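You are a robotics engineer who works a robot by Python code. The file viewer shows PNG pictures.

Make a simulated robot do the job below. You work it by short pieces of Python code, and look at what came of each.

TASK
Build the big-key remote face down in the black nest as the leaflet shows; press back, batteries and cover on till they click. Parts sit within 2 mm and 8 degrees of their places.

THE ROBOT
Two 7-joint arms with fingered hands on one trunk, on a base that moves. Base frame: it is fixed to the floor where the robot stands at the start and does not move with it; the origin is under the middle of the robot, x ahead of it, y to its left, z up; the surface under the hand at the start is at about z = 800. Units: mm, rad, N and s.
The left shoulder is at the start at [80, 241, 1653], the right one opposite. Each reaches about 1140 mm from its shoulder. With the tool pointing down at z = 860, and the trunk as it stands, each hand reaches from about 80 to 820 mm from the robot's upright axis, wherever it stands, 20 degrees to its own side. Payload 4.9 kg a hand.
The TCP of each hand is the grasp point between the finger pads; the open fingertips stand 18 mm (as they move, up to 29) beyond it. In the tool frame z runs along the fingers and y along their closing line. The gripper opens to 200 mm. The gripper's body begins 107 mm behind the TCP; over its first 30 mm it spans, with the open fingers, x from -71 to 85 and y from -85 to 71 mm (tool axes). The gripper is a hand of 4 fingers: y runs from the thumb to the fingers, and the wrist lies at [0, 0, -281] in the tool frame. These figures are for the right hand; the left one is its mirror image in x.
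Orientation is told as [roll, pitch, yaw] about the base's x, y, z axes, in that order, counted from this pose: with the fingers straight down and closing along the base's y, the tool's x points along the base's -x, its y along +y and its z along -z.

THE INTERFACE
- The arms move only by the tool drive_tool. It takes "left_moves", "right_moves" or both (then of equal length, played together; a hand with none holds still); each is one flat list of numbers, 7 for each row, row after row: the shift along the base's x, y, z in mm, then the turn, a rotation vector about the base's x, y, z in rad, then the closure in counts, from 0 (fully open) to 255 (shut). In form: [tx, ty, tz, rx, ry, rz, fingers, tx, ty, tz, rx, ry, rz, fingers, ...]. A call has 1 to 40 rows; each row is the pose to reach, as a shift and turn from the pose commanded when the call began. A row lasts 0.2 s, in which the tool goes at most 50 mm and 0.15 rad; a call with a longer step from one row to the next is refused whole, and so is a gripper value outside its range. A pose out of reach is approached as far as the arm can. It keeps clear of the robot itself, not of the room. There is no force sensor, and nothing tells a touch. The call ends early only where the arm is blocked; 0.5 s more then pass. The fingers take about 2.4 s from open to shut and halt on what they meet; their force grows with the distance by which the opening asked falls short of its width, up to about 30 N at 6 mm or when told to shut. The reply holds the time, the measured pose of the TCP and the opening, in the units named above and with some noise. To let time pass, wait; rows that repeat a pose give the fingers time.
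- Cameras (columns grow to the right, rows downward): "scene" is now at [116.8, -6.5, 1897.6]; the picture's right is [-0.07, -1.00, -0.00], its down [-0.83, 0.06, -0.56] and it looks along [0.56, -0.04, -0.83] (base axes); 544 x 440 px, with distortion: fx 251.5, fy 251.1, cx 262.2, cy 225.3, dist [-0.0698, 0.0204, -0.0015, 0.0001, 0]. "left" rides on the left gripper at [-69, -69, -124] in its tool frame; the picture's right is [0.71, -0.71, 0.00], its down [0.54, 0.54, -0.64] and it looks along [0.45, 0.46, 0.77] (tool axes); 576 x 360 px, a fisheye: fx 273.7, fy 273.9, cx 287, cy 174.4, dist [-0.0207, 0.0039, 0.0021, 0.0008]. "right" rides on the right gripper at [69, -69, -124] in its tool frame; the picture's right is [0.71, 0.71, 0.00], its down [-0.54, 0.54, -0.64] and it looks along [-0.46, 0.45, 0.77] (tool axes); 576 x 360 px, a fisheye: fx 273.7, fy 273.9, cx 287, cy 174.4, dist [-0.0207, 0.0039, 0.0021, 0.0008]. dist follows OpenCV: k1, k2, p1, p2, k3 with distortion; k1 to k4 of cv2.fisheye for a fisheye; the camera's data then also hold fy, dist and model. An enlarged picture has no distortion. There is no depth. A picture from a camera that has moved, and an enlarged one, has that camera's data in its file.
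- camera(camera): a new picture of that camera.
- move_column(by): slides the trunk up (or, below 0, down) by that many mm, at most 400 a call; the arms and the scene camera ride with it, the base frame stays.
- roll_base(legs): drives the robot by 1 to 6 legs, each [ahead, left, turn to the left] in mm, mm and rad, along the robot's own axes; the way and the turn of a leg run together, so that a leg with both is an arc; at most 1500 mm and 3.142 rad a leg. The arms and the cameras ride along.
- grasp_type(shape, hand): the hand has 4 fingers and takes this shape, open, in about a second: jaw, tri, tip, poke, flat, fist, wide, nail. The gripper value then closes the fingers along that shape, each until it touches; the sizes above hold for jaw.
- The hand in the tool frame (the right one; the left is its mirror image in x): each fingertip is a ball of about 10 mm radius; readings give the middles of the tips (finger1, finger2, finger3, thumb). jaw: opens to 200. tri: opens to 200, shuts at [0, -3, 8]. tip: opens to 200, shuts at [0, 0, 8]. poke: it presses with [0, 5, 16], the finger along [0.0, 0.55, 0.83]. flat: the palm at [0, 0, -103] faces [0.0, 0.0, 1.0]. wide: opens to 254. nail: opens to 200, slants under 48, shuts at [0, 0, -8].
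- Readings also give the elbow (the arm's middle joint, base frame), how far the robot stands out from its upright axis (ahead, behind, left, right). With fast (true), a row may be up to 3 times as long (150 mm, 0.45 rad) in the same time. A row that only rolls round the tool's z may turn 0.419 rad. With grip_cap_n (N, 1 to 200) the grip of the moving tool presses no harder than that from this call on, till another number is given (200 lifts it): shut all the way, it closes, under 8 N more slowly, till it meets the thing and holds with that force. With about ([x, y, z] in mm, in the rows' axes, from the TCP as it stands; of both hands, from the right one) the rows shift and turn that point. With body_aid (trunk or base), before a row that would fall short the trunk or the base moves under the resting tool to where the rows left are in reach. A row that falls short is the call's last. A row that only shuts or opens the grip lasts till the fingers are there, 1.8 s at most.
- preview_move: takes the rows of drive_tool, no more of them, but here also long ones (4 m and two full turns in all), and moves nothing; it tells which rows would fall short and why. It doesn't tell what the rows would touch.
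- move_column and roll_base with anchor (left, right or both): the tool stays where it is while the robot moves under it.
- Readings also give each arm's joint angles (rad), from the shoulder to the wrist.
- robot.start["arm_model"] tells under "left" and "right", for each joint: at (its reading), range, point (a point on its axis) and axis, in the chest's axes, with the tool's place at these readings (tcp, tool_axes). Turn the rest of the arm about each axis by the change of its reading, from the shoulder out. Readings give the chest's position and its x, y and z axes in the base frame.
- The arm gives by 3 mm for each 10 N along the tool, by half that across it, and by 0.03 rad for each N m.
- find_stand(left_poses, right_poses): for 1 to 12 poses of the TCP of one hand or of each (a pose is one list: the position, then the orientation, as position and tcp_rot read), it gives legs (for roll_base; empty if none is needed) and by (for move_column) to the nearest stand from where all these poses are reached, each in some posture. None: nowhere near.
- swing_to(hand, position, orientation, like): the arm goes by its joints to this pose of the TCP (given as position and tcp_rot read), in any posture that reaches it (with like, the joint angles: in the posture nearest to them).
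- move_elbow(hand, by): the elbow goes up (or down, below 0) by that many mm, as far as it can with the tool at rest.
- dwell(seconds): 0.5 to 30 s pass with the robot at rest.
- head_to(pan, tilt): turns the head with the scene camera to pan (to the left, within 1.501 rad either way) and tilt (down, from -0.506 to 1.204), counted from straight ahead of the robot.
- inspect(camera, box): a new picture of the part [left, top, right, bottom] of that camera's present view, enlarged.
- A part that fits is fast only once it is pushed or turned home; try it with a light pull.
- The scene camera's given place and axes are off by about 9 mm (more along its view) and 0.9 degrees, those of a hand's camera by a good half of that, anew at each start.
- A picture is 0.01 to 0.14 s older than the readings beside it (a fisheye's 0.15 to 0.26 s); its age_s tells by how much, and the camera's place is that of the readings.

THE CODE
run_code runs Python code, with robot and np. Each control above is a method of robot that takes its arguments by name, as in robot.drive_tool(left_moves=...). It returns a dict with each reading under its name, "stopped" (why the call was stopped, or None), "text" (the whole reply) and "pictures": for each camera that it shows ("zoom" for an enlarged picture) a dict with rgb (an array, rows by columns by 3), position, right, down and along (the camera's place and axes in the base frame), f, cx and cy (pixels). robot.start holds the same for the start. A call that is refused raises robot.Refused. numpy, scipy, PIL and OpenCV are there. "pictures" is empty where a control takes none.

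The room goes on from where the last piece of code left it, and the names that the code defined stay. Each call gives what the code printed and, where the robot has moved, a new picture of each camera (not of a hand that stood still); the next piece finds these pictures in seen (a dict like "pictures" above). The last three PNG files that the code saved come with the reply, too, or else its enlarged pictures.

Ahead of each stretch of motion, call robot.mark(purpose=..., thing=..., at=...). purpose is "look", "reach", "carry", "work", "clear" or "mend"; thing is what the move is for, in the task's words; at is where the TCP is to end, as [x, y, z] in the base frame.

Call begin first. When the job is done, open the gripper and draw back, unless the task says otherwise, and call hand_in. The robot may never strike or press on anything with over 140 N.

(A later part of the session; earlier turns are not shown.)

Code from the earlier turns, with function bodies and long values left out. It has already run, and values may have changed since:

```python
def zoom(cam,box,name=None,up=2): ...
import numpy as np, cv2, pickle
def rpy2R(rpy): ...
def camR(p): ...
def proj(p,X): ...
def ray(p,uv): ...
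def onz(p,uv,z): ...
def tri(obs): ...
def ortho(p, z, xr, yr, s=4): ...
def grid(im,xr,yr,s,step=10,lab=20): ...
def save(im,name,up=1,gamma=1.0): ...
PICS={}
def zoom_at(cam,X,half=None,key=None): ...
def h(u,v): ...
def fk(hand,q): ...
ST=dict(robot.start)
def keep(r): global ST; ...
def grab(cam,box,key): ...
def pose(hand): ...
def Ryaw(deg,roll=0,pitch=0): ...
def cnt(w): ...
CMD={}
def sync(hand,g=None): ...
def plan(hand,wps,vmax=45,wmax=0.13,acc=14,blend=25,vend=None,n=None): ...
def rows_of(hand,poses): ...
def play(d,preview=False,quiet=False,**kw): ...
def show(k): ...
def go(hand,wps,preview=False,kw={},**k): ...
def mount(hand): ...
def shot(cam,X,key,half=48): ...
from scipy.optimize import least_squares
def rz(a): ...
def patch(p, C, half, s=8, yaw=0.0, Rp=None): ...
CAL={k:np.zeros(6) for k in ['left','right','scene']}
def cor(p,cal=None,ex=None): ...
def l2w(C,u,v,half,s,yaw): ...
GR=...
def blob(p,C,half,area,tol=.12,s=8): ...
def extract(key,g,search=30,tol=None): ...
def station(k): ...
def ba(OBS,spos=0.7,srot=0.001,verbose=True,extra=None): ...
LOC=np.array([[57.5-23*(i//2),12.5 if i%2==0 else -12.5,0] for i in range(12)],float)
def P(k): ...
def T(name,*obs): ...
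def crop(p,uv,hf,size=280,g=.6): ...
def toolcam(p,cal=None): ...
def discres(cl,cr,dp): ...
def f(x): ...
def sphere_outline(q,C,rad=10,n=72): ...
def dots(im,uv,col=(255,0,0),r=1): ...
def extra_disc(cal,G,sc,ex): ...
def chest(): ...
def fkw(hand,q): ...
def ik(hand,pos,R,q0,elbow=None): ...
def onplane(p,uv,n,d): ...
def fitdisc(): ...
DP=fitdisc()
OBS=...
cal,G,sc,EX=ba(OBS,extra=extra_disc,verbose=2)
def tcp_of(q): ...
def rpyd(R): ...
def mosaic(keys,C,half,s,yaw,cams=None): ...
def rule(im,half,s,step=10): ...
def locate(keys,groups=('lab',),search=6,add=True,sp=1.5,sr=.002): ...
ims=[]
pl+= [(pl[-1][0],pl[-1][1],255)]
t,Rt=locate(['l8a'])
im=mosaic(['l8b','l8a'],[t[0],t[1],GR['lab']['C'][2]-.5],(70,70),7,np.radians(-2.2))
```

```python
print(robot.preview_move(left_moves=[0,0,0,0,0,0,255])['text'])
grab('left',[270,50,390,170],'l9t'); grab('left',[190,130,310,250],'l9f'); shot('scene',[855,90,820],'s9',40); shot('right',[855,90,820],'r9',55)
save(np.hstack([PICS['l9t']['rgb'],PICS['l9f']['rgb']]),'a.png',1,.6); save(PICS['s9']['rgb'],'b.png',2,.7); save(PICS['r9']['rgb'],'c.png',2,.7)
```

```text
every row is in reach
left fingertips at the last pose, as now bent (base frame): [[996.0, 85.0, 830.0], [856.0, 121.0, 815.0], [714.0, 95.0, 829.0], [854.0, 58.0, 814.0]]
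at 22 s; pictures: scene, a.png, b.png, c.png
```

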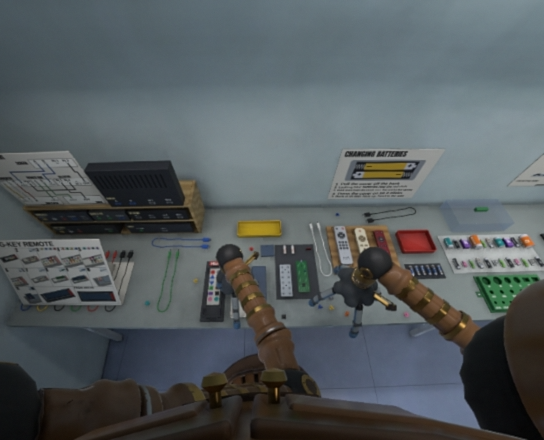

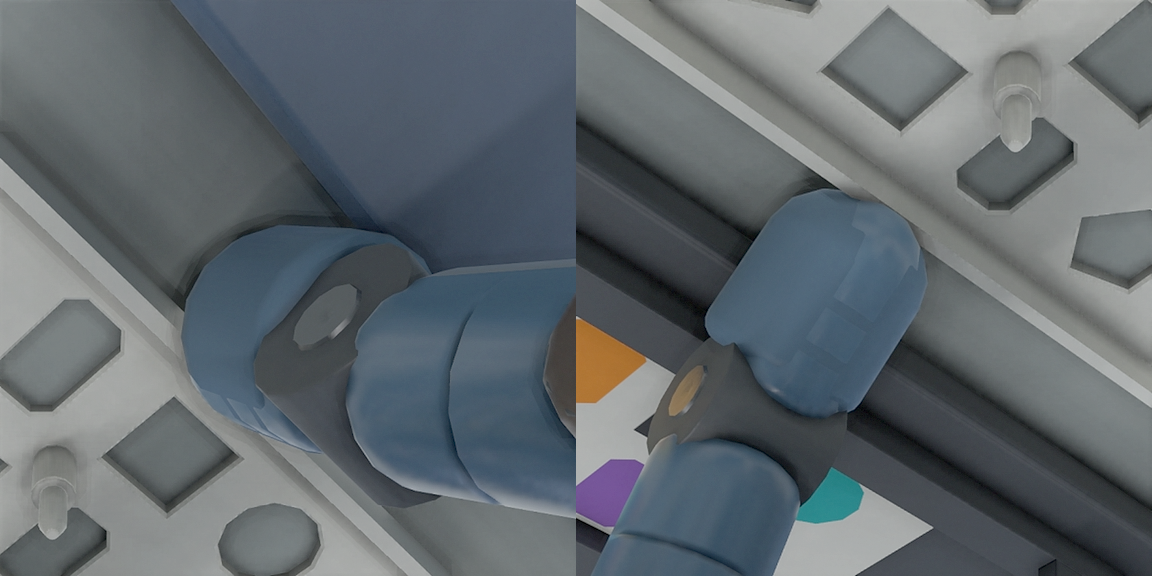

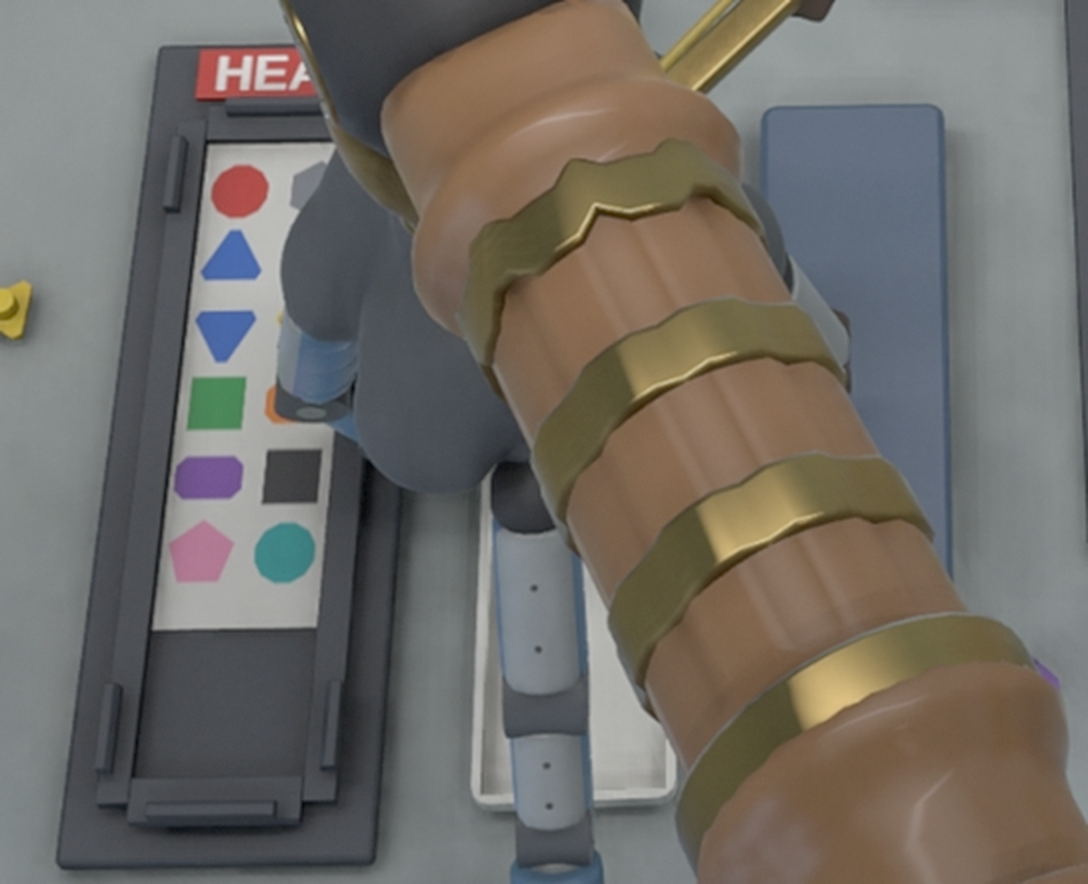

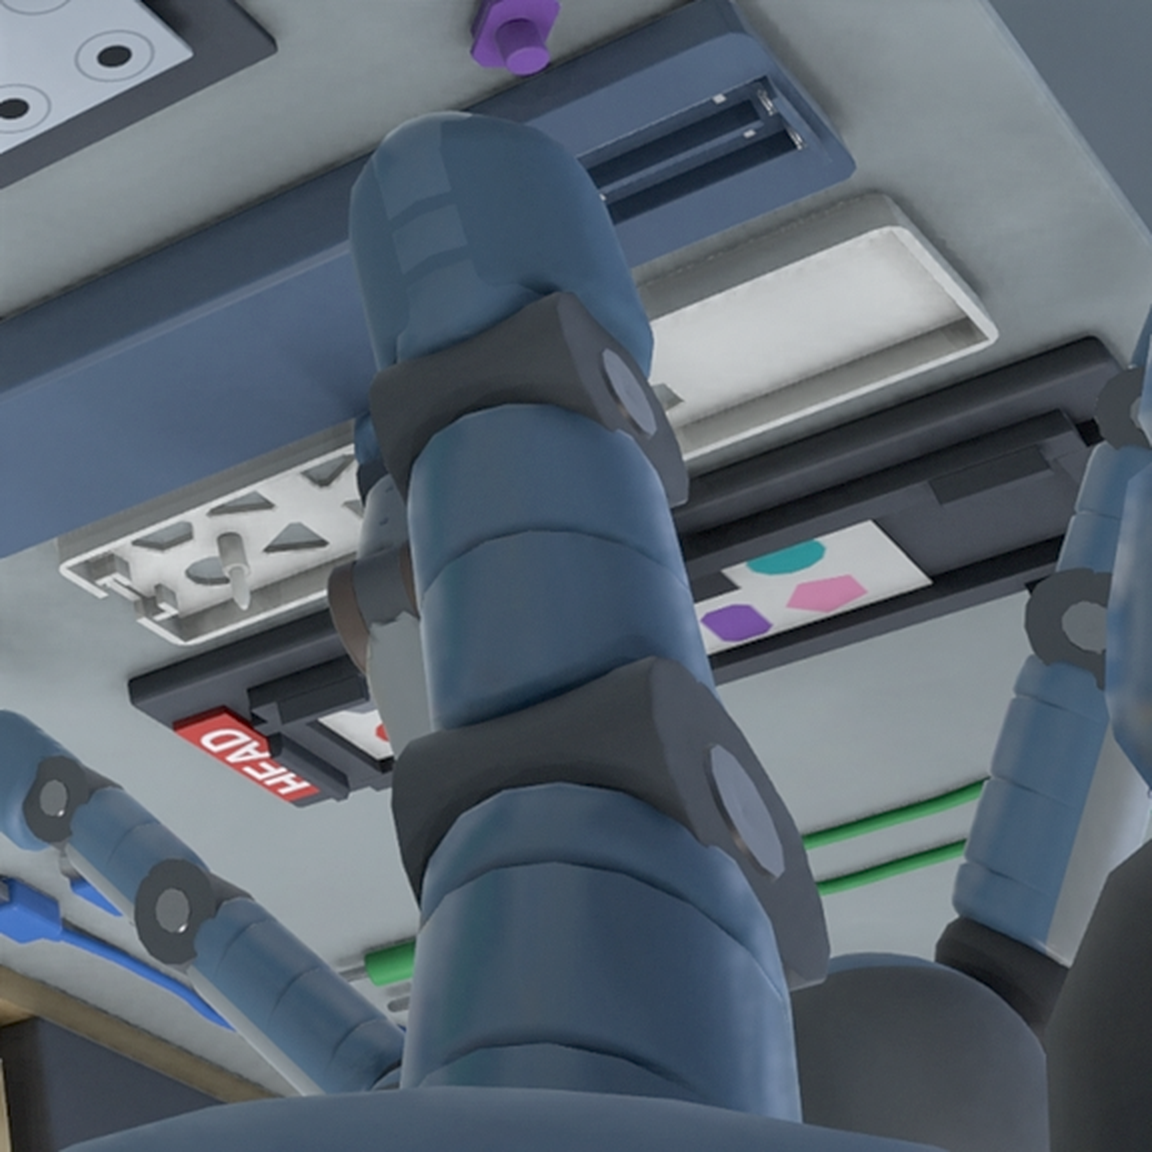

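```python
print('open ',onplane(toolcam(PICS['l7t']),(273,291),[1,0,0],-DP[0]),onplane(toolcam(PICS['l7f']),(196,356),[1,0,0],-DP[0]))
print('shut ',onplane(toolcam(PICS['l8t']),(228,323),[1,0,0],-DP[0]),onplane(toolcam(PICS['l8f']),(218,335),[1,0,0],-DP[0]))
ims=[]
for k,C in [('l7t',[0,-41.2,8]),('l7f',[0,40.7,8]),('l8t',[0,-31.8,6.9]),('l8f',[0,30.5,5.4])]:
    im=(255*(PICS[k]['rgb']/255.)**.6).astype(np.uint8); ims.append(dots(im,sphere_outline(toolcam(PICS[k]),np.array(C))))
save(np.vstack([np.hstack(ims[:2]),np.hstack(ims[2:])]),'a.png')
```

```text
open  [[-10.41 -55.25 -17.56]] [[-10.41  62.35 -11.71]]
shut  [[-10.41 -49.62 -16.8 ]] [[-10.41  57.03 -10.97]]
at 22 s; pictures: a.png
```

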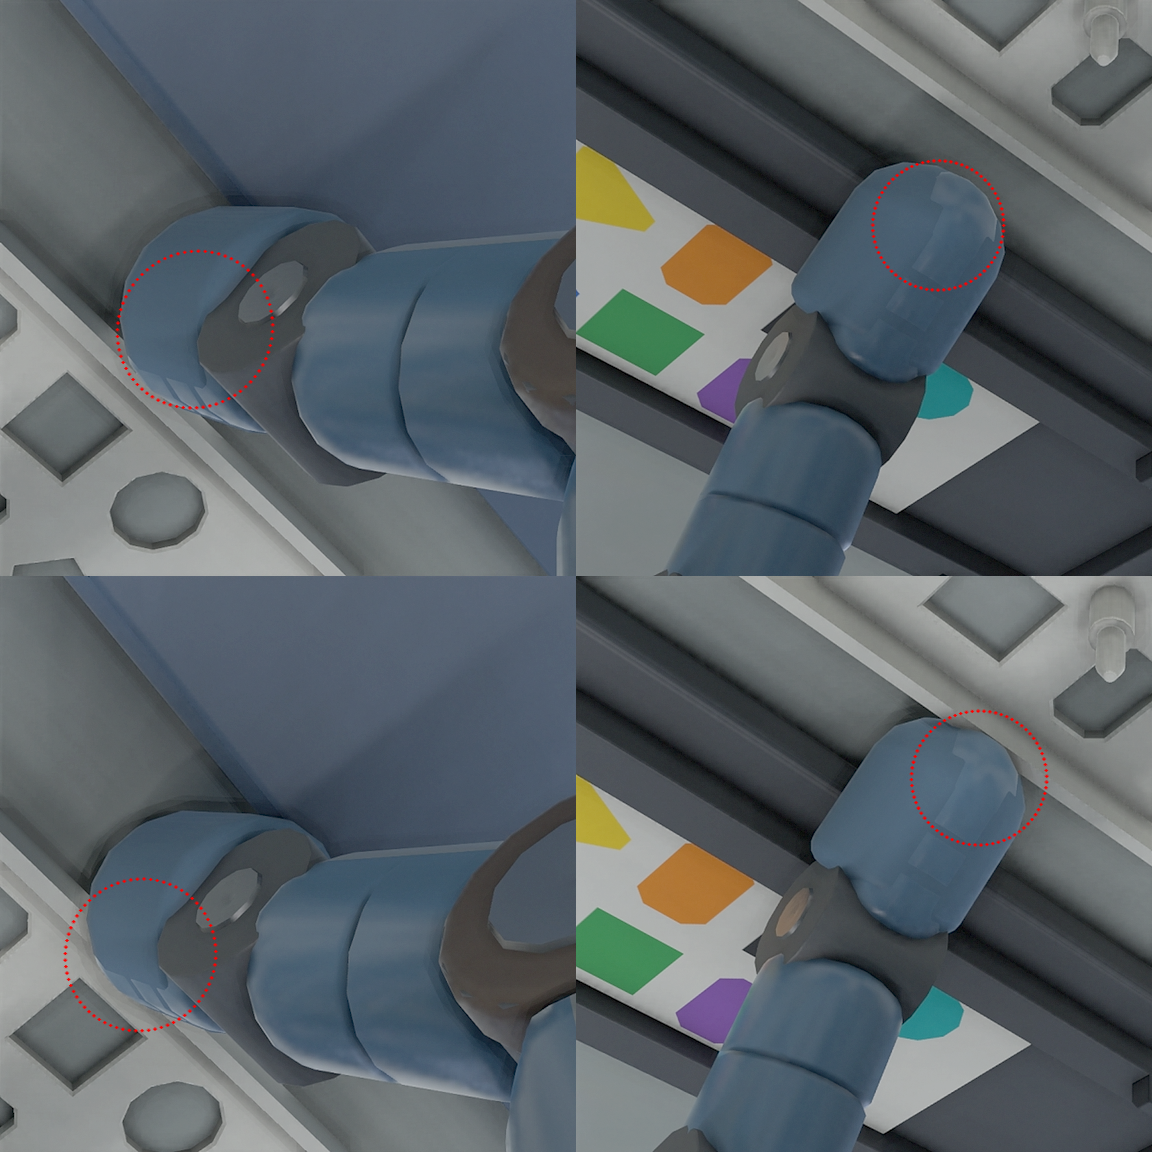

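```python
r=keep(robot.dwell(seconds=0.5)); show('left'); print(ST['left_fingertips'])
grab('left',[250,50,370,170],'l9t'); grab('left',[190,130,310,250],'l9f')
save(np.hstack([PICS['l9t']['rgb'],PICS['l9f']['rgb']]),'a.png',1,.6)
```

```text
left t 22.9 pos [853.9  89.2 822. ] err [-1.4 -1.5 -0.7] rpy [ 0.06  0.06 -1.89] rerr [0.06 0.06 0.11] w 47.1 q [-1.669, 0.773, 2.075, 1.758, -0.672, -1.368, 1.133] chestz 1552.1
[[-133.1, 0.2, -2.1], [0.0, 29.4, 5.7], [133.1, -0.1, -2.5], [0.3, -30.0, 6.7]]
at 23 s; pictures: scene, left, a.png
```

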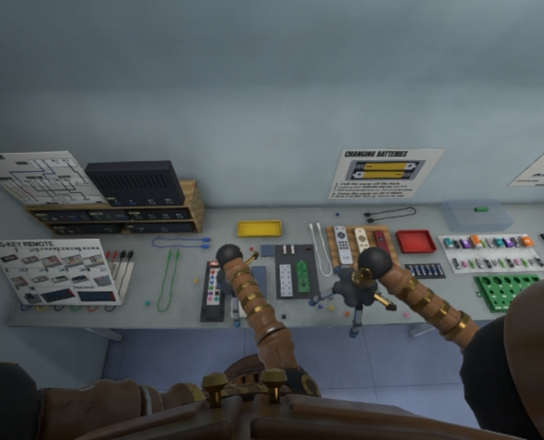

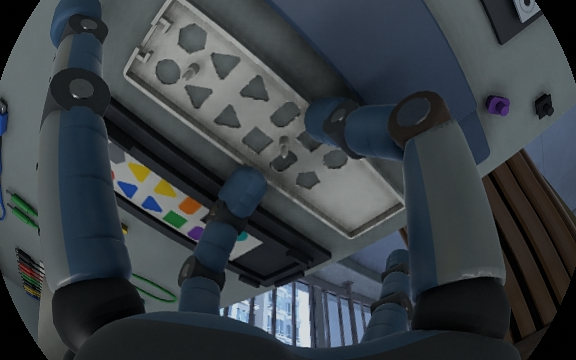

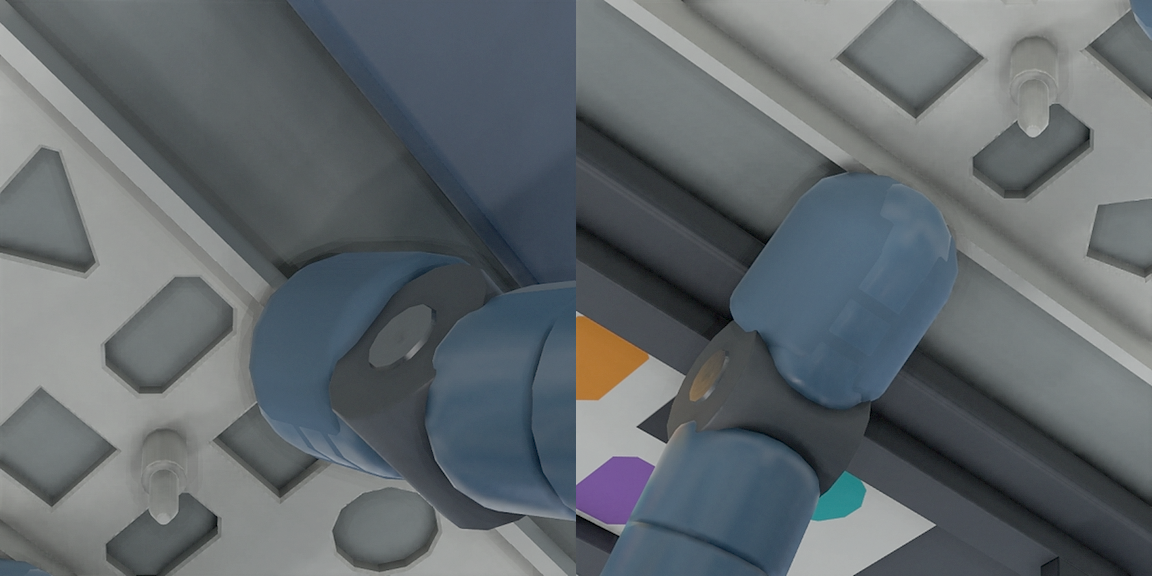

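```python
shot('left',[905,170,812],'l9a',70); shot('left',[870,90,808],'l9b',85); shot('left',[930,90,808],'l9c',60); shot('left',[780,90,808],'l9d',60)
t,Rt=locate(['l9a'])
im=mosaic(['l9b','l9c','l9d','l9a'],[t[0],t[1],GR['lab']['C'][2]-.5],(110,70),5,np.radians(-2.2)); save(rule(im,(110,70),5),'b.png',1,.7)
grab('left',[225,150,285,210],'l9ff'); grab('left',[285,85,345,145],'l9tt')
ims=[]
for k,C in [('l9tt',[0,-30,6.7]),('l9ff',[0,29.4,5.7])]:
    im=(255*(PICS[k]['rgb']/255.)**.6).astype(np.uint8); ims.append(dots(im,sphere_outline(toolcam(PICS[k]),np.array(C))))
save(np.hstack(ims),'a.png')
```

```text
n 6 rms 0.48676907696387756 ex [-2.6  -0.86 -0.1 ] [ 0.04 -0.06  0.06] tcp [852.86  90.07 822.52] [ 0.14  0.11 -1.91] cmd [855.3  90.7 822.7]
at 23 s; pictures: b.png, a.png
```

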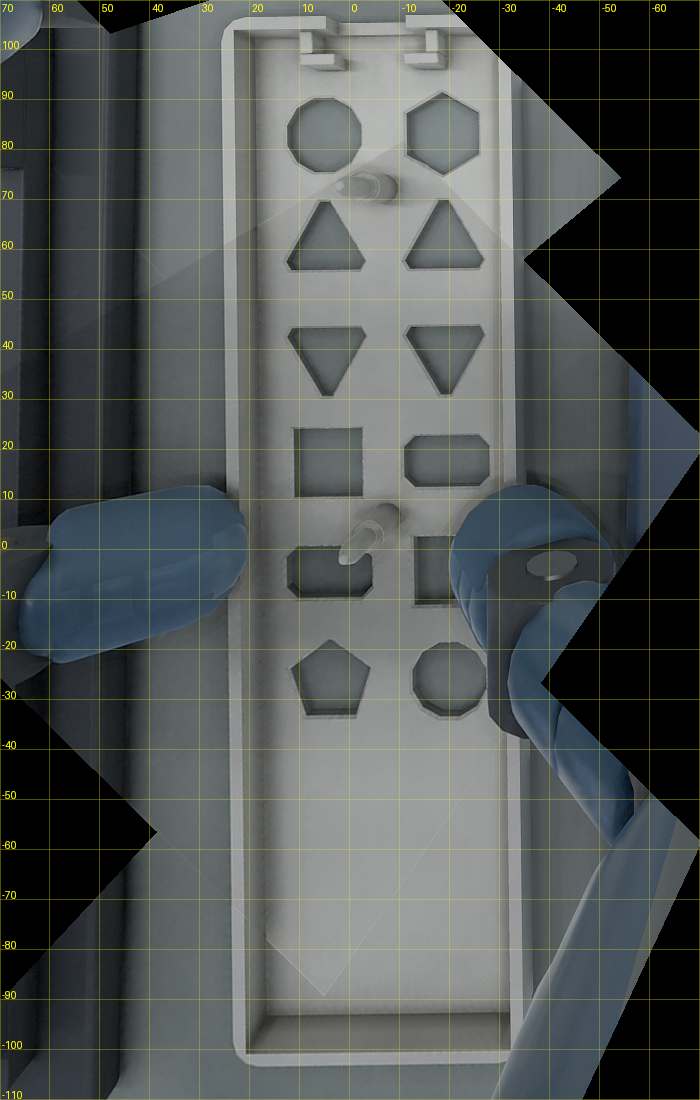

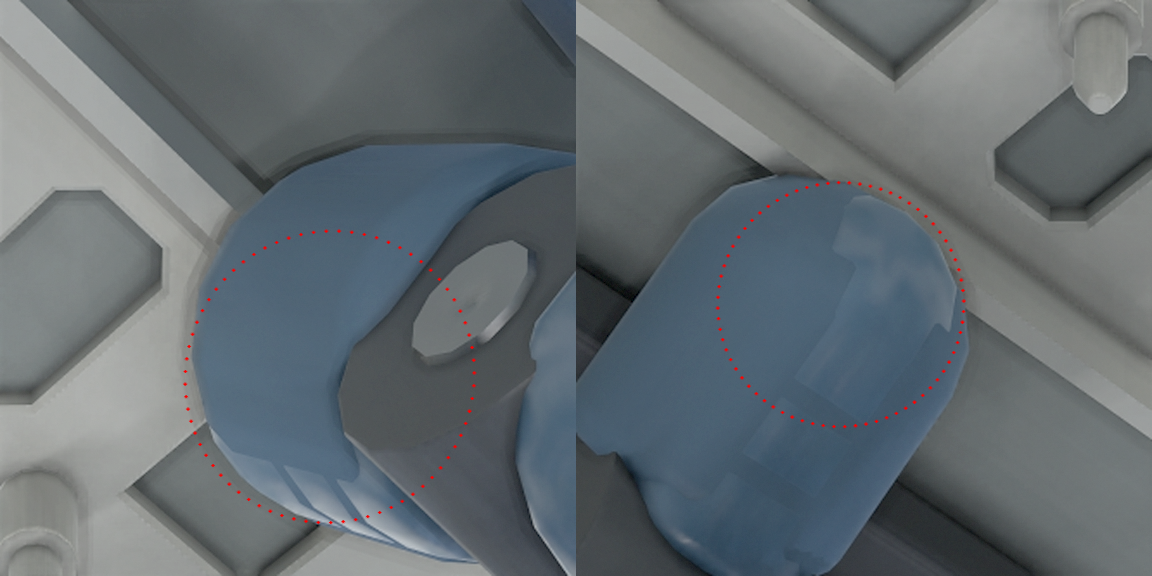

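```python
tips=np.array(ST['left_fingertips']); W=t+tips@Rt.T; print(W)
shot('right',W[0],'r10a',48); shot('right',W[2],'r10b',48); shot('right',[870,-115,830],'r10c',60); shot('right',[860,150,820],'r10d',55)
tr,Rr=locate(['r10c','r10d'],('lab','mat'))
shot('scene',W[2],'s10',30)
ims=[]
for k,C in [('r10a',W[0]),('r10b',W[2])]:
    im=(255*(PICS[k]['rgb']/255.)**.6).astype(np.uint8); ims.append(dots(im,sphere_outline(P(k),C)))
save(np.hstack(ims),'a.png')
im=(255*(PICS['s10']['rgb']/255.)**.6).astype(np.uint8); save(dots(im,sphere_outline(P('s10'),W[2],n=30)),'b.png',2)
```

```text
[[985.9   85.84 824.38]
 [853.83 119.47 816.89]
 [719.84  94.39 825.27]
 [851.55  60.12 815.75]]
n 14 rms 0.09978295229185731 ex [ 0.67 -0.96 -0.53] [-0.02  0.02  0.08] tcp [ 749.26 -283.05  938.57] [0.11 0.08 0.08] cmd [ 749.6 -283.7  938.5]
at 23 s; pictures: a.png, b.png
```

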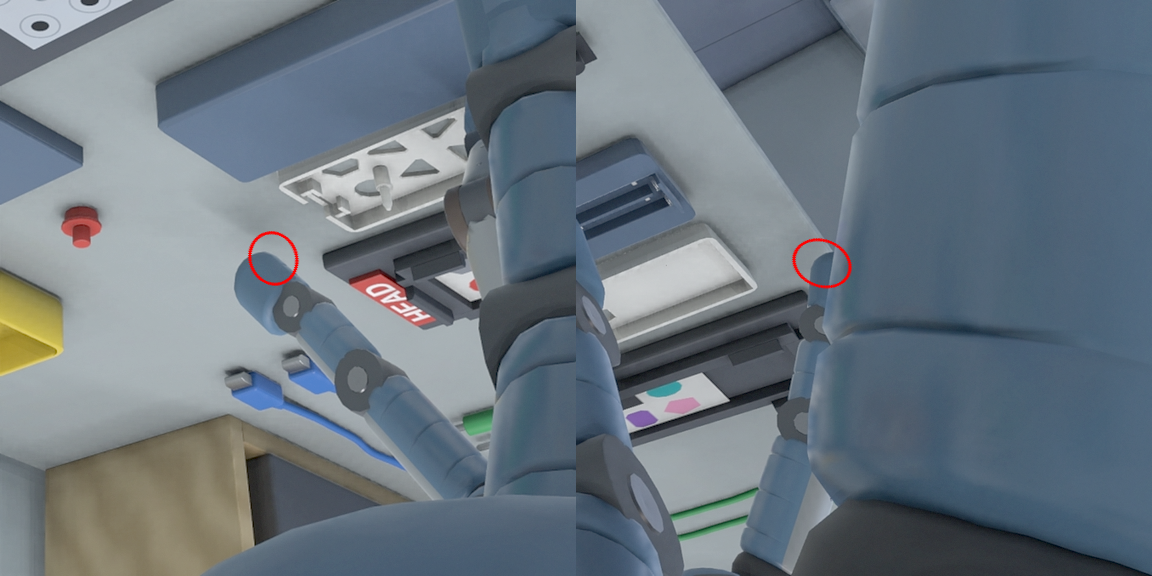

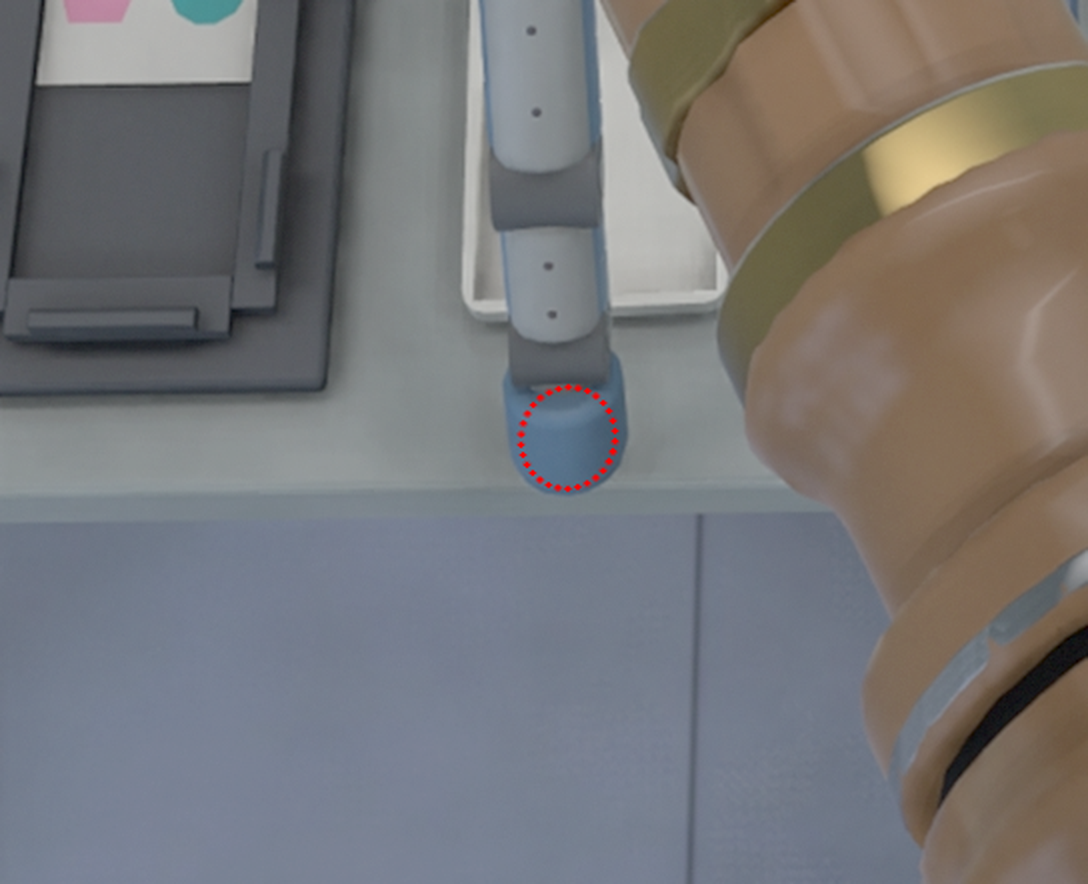

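```python
_old_play=play
def play(d,preview=False,quiet=False,**kw):
    n=max(len(v) for v in d.values()); d={k:list(v)+[v[-1]]*(n-len(v)) for k,v in d.items()}
    if preview:
        return robot.preview_move(**{k+'_moves':rows_of(k,v[:40]) for k,v in d.items()})['text']
    for i in range(0,n,40):
        r=keep(robot.drive_tool(**{k+'_moves':rows_of(k,v[i:i+40]) for k,v in d.items()},**kw))
        for k,v in d.items(): CMD[k]=list(v[i:i+40][-1])
        extra=[l for l in r['text'].split('\n') if not l.startswith(('clock','left_','right_','trunk travel','robot x','stands out','chest','head pan')) and 'joints allow' not in l]
        if r['stopped'] or extra: print('STOP:',r['stopped'],extra)
        if r['stopped']: break
    if not quiet:
        for k in d: show(k); print('  tips',ST[k+'_fingertips'])
    return r
robot.mark(purpose='mend',thing='front shell',at=[855,88,826])
p0,Rc,_=CMD['left']
pl=[(p0+[0,0,1.5],Rc,cnt(61)),(p0+[0,-.7,3],Rc,cnt(61)),(p0+[0,-1.4,3.3],Rc,cnt(61)),(p0+[0,-2,3.3],Rc,cnt(61)),(p0+[0,-2.3,3.3],Rc,cnt(61))]
r=play({'left':pl})
shot('left',[905,170,812],'l11a',70); shot('left',[870,90,808],'l11b',85)
t,Rt=locate(['l11a']); tips=np.array(ST['left_fingertips']); W=t+tips@Rt.T; print(W)
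shot('right',W[0],'r11a',48); shot('right',[870,-115,830],'r11c',60); shot('right',[860,150,820],'r11d',55)
tr,Rr=locate(['r11c','r11d'],('lab','mat'))
shot('scene',W[2],'s11',30)
im=(255*(PICS['r11a']['rgb']/255.)**.6).astype(np.uint8); dots(im,sphere_outline(P('r11a'),W[0],n=30)); dots(im,sphere_outline(P('r11a'),W[0]+[0,0,5],n=30),(0,255,0))
save(im[150:450,100:400],'a.png',3)
im=mosaic(['l11b','l11a'],[t[0],t[1],GR['lab']['C'][2]-.5],(70,70),7,np.radians(-2.2)); save(rule(im,(70,70),7),'b.png',1,.7)
```

```text
left t 24.4 pos [856.2  87.3 824.9] err [ 0.9 -1.1 -1.1] rpy [-0.06  0.06 -1.89] rerr [-0.06  0.06  0.11] w 61.3 q [-1.669, 0.778, 2.073, 1.761, -0.675, -1.372, 1.134] chestz 1552.1
  tips [[-146.6, -0.8, -12.9], [0.4, 39.9, 8.9], [146.0, 0.5, -13.1], [-0.4, -40.6, 7.9]]
n 7 rms 0.42592804176212173 ex [-2.22 -0.52 -0.84] [ 0.02 -0.03  0.04] tcp [853.22  87.36 825.18] [ 0.17  0.07 -1.9 ] cmd [855.3  88.4 826. ]
[[999.72  81.68 837.91]
 [854.13 127.28 816.4 ]
 [707.33  92.65 838.45]
 [852.27  46.8  817.16]]
n 14 rms 0.08927350095994208 ex [ 0.76 -1.16 -0.53] [-0.01  0.02  0.08] tcp [ 749.33 -283.22  938.66] [0.12 0.09 0.09] cmd [ 749.6 -283.7  938.5]
at 24 s; pictures: scene, left, a.png, b.png
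```

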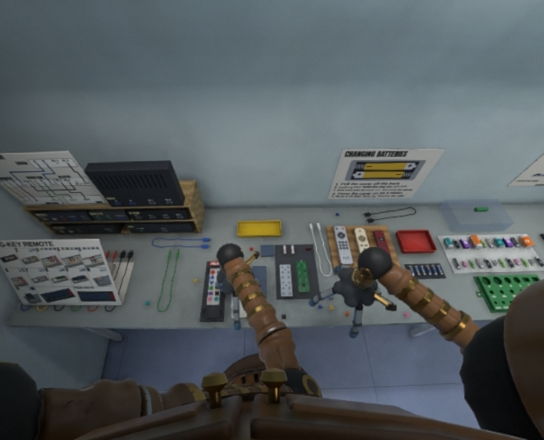

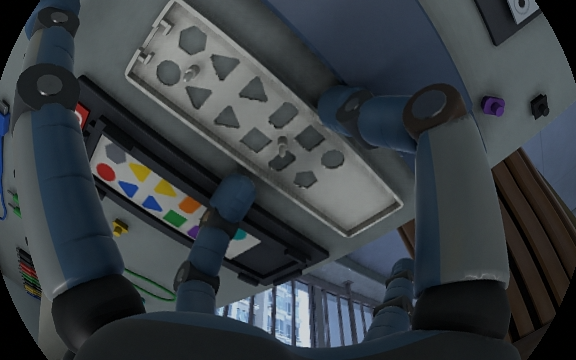

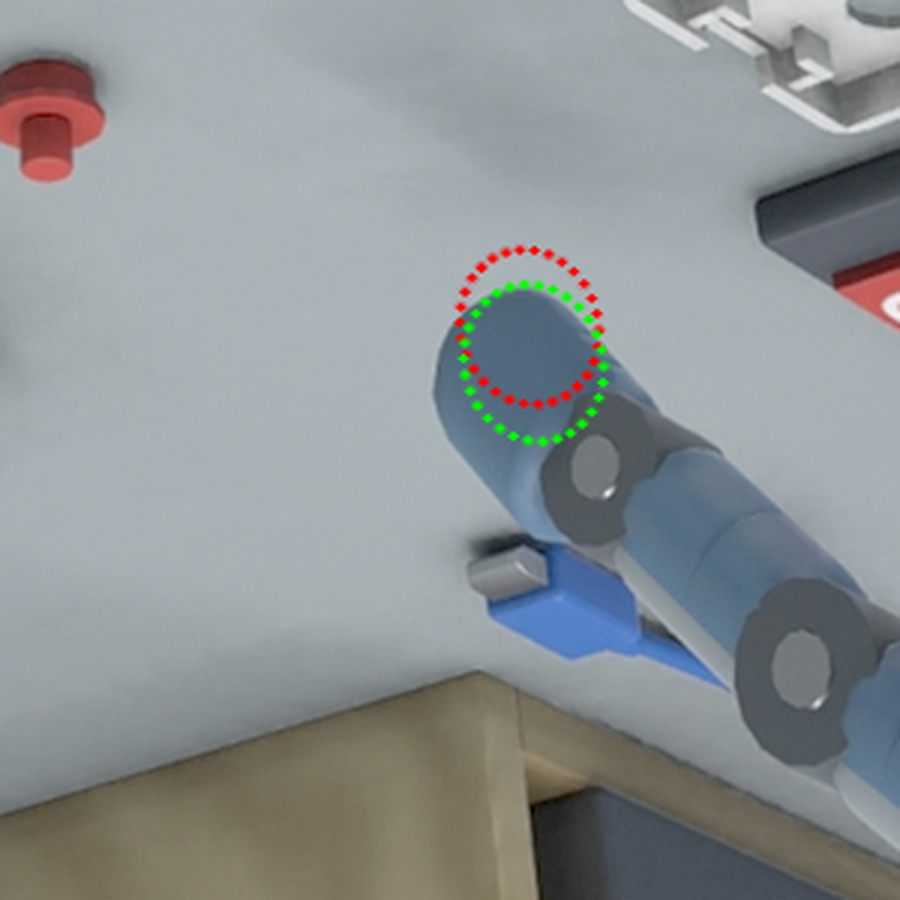

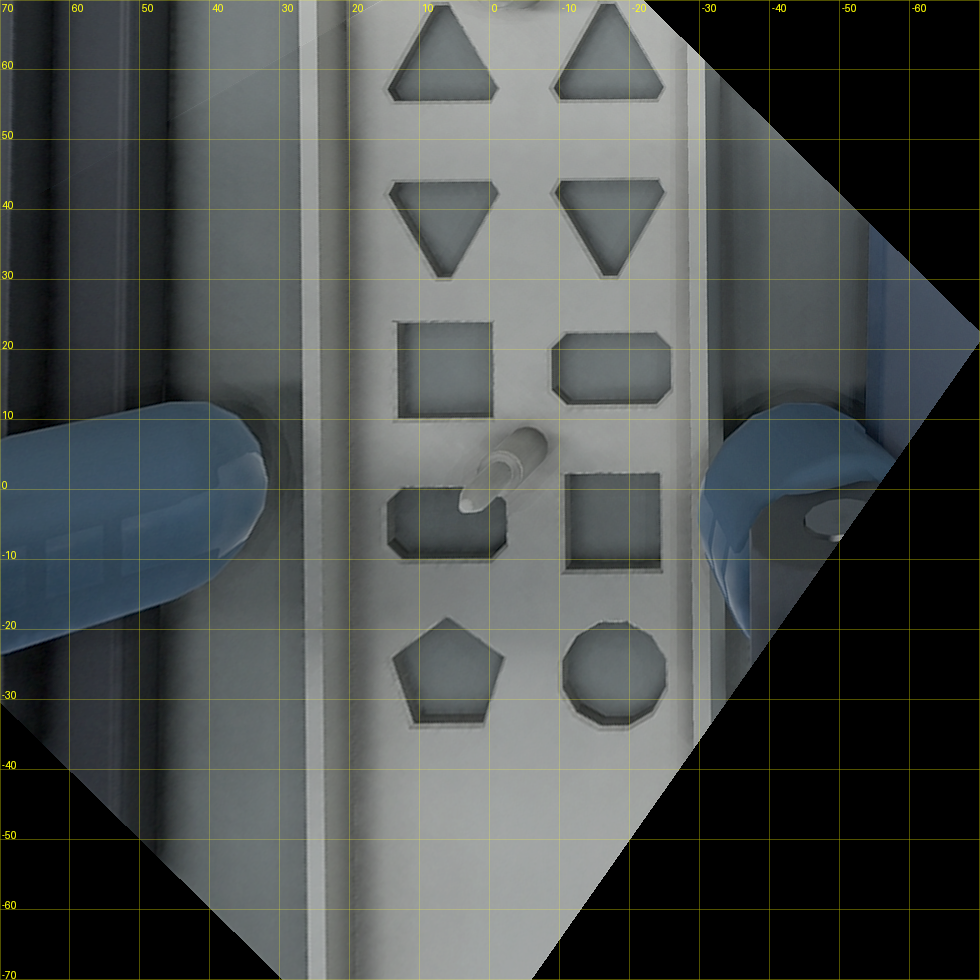

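```python
ZLAB=809.3
def extra_all(cal,G,sc,ex): return np.r_[extra_disc(cal,G,sc,ex),(G['lab'][2]-ZLAB)/0.1]
def reba(verbose=1):
    global EX,DP
    cal,G,sc,ex=ba(OBS,spos=1.0,extra=extra_all,verbose=verbose); EX.update(ex)
    for c in CAL: CAL[c]=cal[c].copy()
    for g in GR: GR[g]=dict(C=G[g][:3].copy(),yaw=G[g][3])
    DP=fitdisc()
reba(2); print(DP); print(tcp_of(P('l11a'))[0])
robot.mark(purpose='mend',thing='front shell',at=[855,89,819])
p0,Rc,_=CMD['left']
pl=[(p0+[0,0,-2],Rc,cnt(61)),(p0+[0,.3,-4.5],Rc,cnt(61)),(p0+[0,.8,-6.3],Rc,cnt(61)),(p0+[0,1,-6.8],Rc,cnt(61)),(p0+[0,1,-6.8],Rc,cnt(55))]
r=play({'left':pl},grip_cap_n=200)
shot('left',[905,170,808],'l12a',70); shot('left',[870,90,803],'l12b',85)
t,Rt=locate(['l12a'])
im=mosaic(['l12b','l12a'],[t[0],t[1],ZLAB-.5],(70,70),7,np.radians(-2.2)); save(rule(im,(70,70),7),'b.png',1,.7)
```

```text
cost 169.1574502495764 n 379 pitch [22.03 24.  ] [0.02 0.01]
left [ 2.15 -0.77  2.51] [-0.05 -0.1  -0.11] sd [0.18 0.34 0.32] [0.06 0.06 0.04]
right [-2.7  -4.58  2.98] [ 0.21 -0.36 -0.19] sd [0.17 0.35 0.33] [0.04 0.05 0.03]
scene [5.01 4.03 5.03] [ 0.09 -0.61  0.27] sd [2.12 2.48 1.31] [0.11 0.1  0.05]
lab [885.78 185.23 809.3 ] -3.302907201657363 sd [0.39 0.36 0.1 ]
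mat [ 886.58 -107.26  811.16] -3.3142823614384818 sd [0.37 0.35 0.3 ]
{'s0a': 0.18, 's0b': 0.15, 'r0b': 0.08, 'r0c': 0.12, 'r0d': 0.43, 'r0e': 0.2, 'r0h': 0.18, 's0d': 0.2, 'r1b': 0.06, 'r1c': 0.17, 'r1d': 0.41, 's1a': 0.14, 's1b': 0.06, 's2a': 0.18, 's2b': 0.05, 's2e': 0.27, 'r2a': 0.32, 'r2b': 0.35, 'r2c': 0.27, 'l3a': 0.2, 'r3a': 0.16, 'r3b': 0.39, 'r3d': 0.28, 's3a': 0.1, 'l4a': 0.18, 'r4a': 0.08, 'r4b': 0.65, 'r4d': 0.12, 's4a': 0.12, 'l5a': 0.52, 'l5f': 1.38, 'l6a': 0.3, 'l7a': 0.33, 'l8a': 0.45, 'l9a': 0.45, 'r10c': 0.05, 'r10d': 0.24, 'l11a': 0.4, 'r11c': 0.05, 'r11d': 0.21}
left [ 877.    92.6 1165.3] [ 0.31  0.09 -1.14] [-0.    0.01 -0.03]
left [ 880.   93. 1064.] [-1.17 -0.2   0.55] [ 0.    0.04 -0.08]
left [920.   17.6 988.4] [-1.18  0.27  1.22] [0.01 0.02 0.04]
left [921.3  17.7 954.9] [-1.27 -0.14  1.32] [0.02 0.   0.01]
left [921.9  16.1 949.1] [-0.88 -0.14 -0.94] [ 0.   -0.    0.01]
left [922.   18.9 945.4] [-1.33 -0.63 -0.09] [ 0.01 -0.02  0.02]
left [922.   19.2 945.7] [-1.23 -0.46 -0.18] [ 0.01 -0.02  0.02]
left [922.1  18.2 976.3] [-1.87  0.05  0.41] [ 0.   -0.01  0.03]
right [ 334.5 -368.2 1162.3] [1.33 0.17 0.32] [-0.01 -0.03 -0.03]
right [ 602.6 -386.9 1211.7] [ 1.64  1.22 -0.96] [-0.06 -0.03  0.01]
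right [ 604.2 -387.  1210.5] [ 0.06  0.39 -0.32] [-0.01  0.03 -0.09]
right [ 677.9 -353.5 1163.1] [ 3.09  0.55 -0.52] [ 0.04  0.01 -0.05]
right [ 680.9 -351.3 1062.8] [ 1.   -0.65 -0.27] [-0.03 -0.01  0.02]
right [ 680.9 -351.3 1062.9] [ 1.07 -0.85 -0.27] [-0.02 -0.    0.03]
right [ 681.2 -353.  1063.2] [1.45 0.48 0.76] [ 0.09 -0.04 -0.12]
scene [ 116.8   -6.5 1897.6] [-0.22  0.12  0.14] [ 0.01 -0.    0.01]
scene [ 155.1   -7.1 1897.2] [-0.35  0.08  0.63] [ 0.01  0.   -0.01]
scene [ 158.8   -4.  1897.2] [-0.06  0.13  0.07] [ 0.   -0.    0.01]
scene [ 497.9    8.6 1897.4] [ 0.45 -0.32 -0.33] [-0.02 -0.01 -0.01]
scene [ 500.9    8.9 1797.3] [ 0.18 -0.08 -0.61] [-0.    0.01 -0.  ]
[ 10.36 -14.84  95.56  11.5  -55.75   0.48]
[854.54  87.74 825.08]
left t 26.0 pos [855.   88.4 821. ] err [-0.3 -1.   1.8] rpy [-0.23  0.   -2.06] rerr [-0.23  0.01 -0.06] w 55.1 q [-1.663, 0.773, 2.077, 1.751, -0.668, -1.365, 1.131] chestz 1552.1
  tips [[-132.0, 0.1, -1.0], [-0.1, 29.4, 5.0], [132.7, 0.0, -3.1], [0.1, -29.7, 3.9]]
n 6 rms 0.5161476413061303 ex [-1.19  0.11  0.28] [ 0.08 -0.05  0.02] tcp [854.76  89.18 820.38] [-0.14  0.03 -1.94] cmd [855.3  89.4 819.2]
at 26 s; pictures: scene, left, b.png
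```

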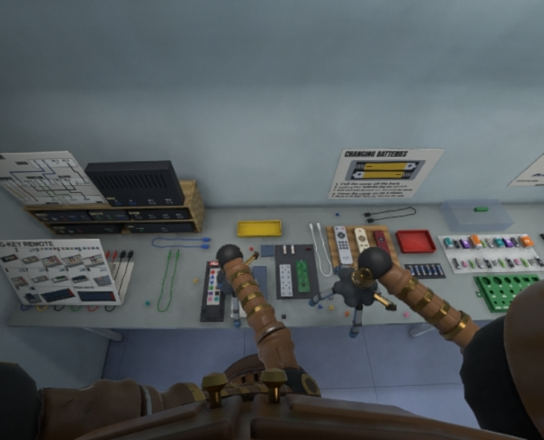

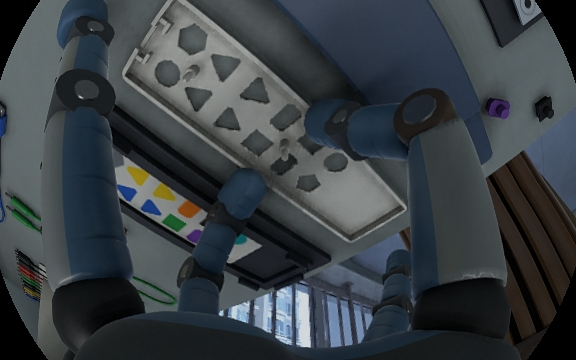

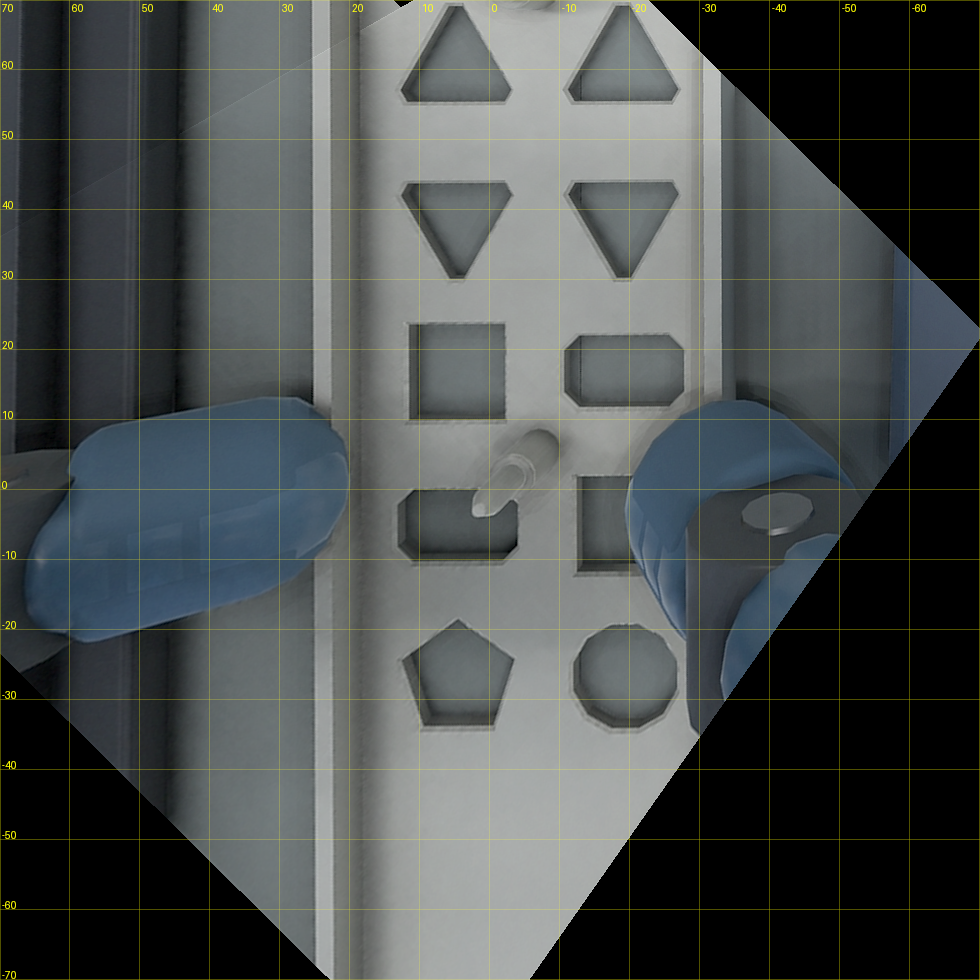

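```python
robot.mark(purpose='mend',thing='front shell',at=[858,85,830])
p0,Rc,_=CMD['left']; tgt=np.array([858.4,85.3,830])
pl=[(p0+[0,0,4],Rc,cnt(55)),(p0+[0,0,8.5],Rc,cnt(55)),(p0+[1,-1.3,10.5],Rc,cnt(40)),(p0+[2,-2.7,10.8],Rc,cnt(24)),(p0+[2.8,-3.7,10.8],Rc,cnt(12)),(tgt,Rc,cnt(12)),(tgt,Rc,cnt(12))]
r=play({'left':pl})
shot('left',[905,170,808],'l13a',70); shot('left',[870,90,803],'l13b',85); grab('left',[200,80,380,260],'l13c')
t,Rt=locate(['l13a'])
save(PICS['l13c']['rgb'],'a.png',2,.6)
```

```text
left t 27.9 pos [858.5  82.9 829.5] err [ 0.1 -2.4 -0.5] rpy [-0.06 -0.06 -1.89] rerr [-0.06 -0.06  0.11] w 17.1 q [-1.663, 0.785, 2.063, 1.761, -0.686, -1.375, 1.136] chestz 1552.1
  tips [[-141.2, -0.3, -9.3], [-0.4, 10.3, 4.7], [144.0, 0.8, -12.4], [0.1, -12.6, 5.1]]
n 7 rms 0.447193053858031 ex [-1.06 -0.57 -1.79] [ 0.03  0.01 -0.03] tcp [857.05  84.53 828.34] [ 0.09  0.08 -1.98] cmd [858.4  85.3 830. ]
at 28 s; pictures: scene, left, a.png
```

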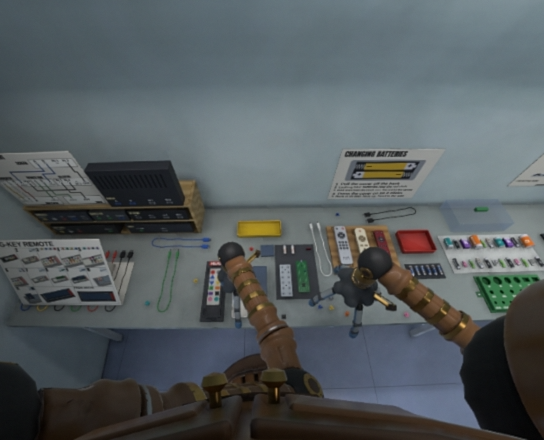

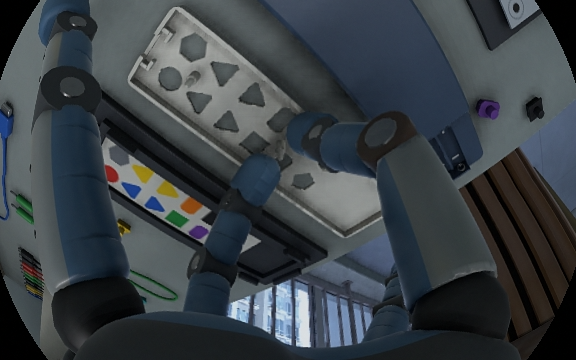

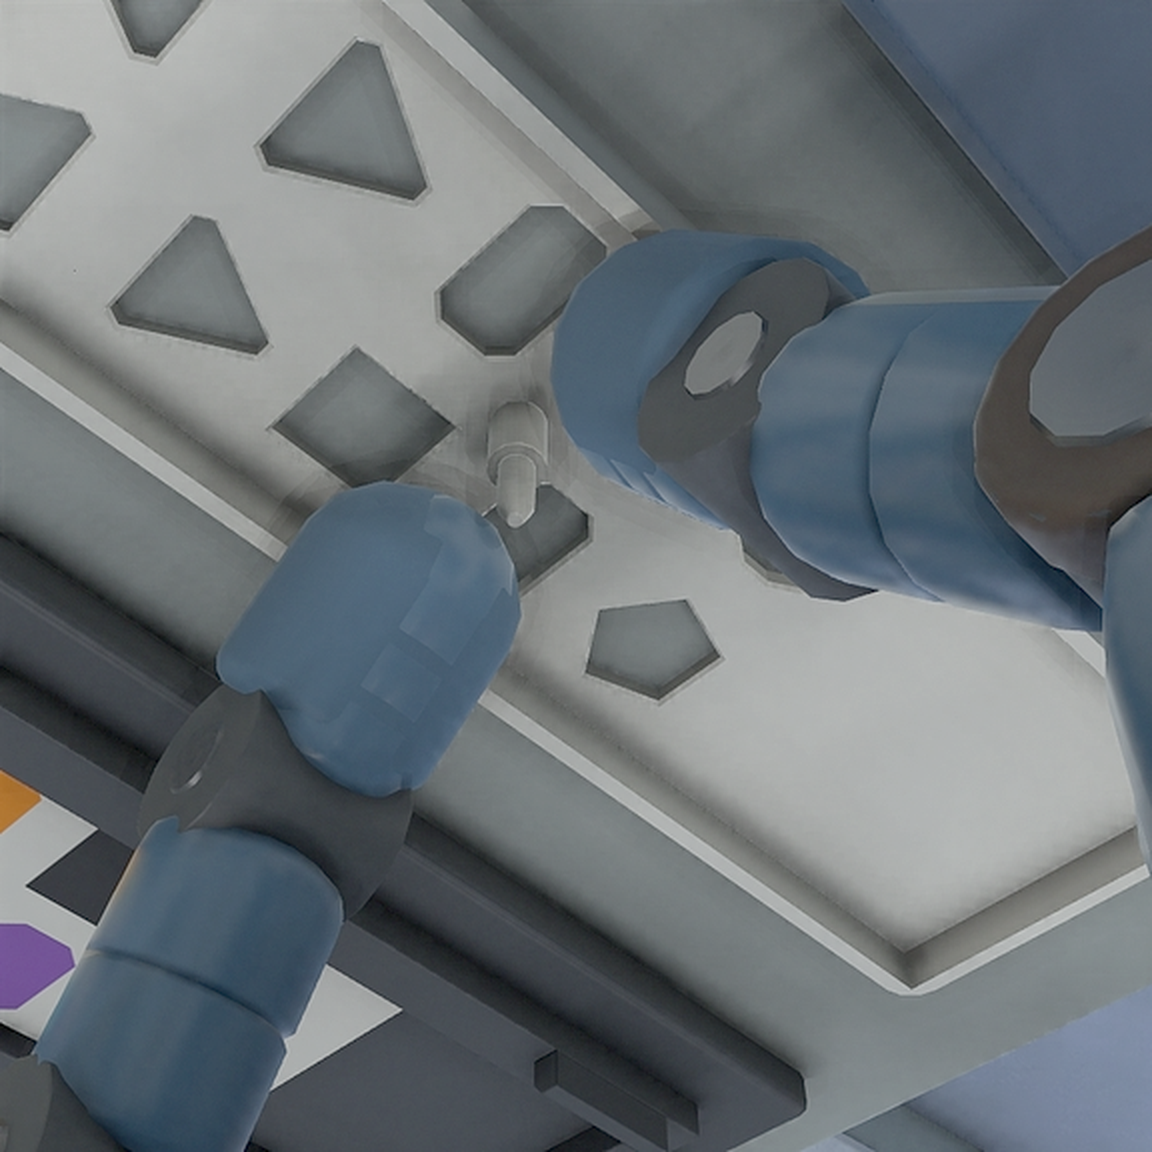

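```python
r=keep(robot.dwell(seconds=0.5)); show('left'); print(ST['left_fingertips'])
shot('left',[905,170,808],'l14a',70); shot('left',[870,90,803],'l14b',85); grab('left',[200,80,380,260],'l14c')
t,Rt=locate(['l14a'])
save(PICS['l14c']['rgb'],'a.png',2,.6)
im=mosaic(['l14b','l14a'],[t[0],t[1],ZLAB-.5],(50,50),10,np.radians(-2.2)); save(rule(im,(50,50),10),'b.png',1,.7)
print('13',onplane(toolcam(PICS['l13c']),h(724,353),[1,0,0],-DP[0]),onplane(toolcam(PICS['l13c']),h(197,761),[1,0,0],-DP[0]))
```

```text
left t 28.5 pos [858.4  83.  829.3] err [ 0.  -2.3 -0.7] rpy [-0.06  0.06 -1.89] rerr [-0.06  0.06  0.11] w 12.7 q [-1.662, 0.784, 2.063, 1.761, -0.686, -1.375, 1.136] chestz 1552.0
[[-141.2, -0.3, -9.3], [-0.1, 8.5, 4.1], [141.9, 0.5, -9.2], [0.4, -11.1, 5.3]]
n 7 rms 0.44876911535612796 ex [-0.82 -0.65 -0.9 ] [ 0.04 -0.01 -0.03] tcp [857.29  84.53 828.78] [ 0.08  0.12 -1.96] cmd [858.4  85.3 830. ]
13 [[-10.36 -32.35 -10.84]] [[-10.36  37.16  -7.6 ]]
at 28 s; pictures: scene, left, a.png, b.png
```

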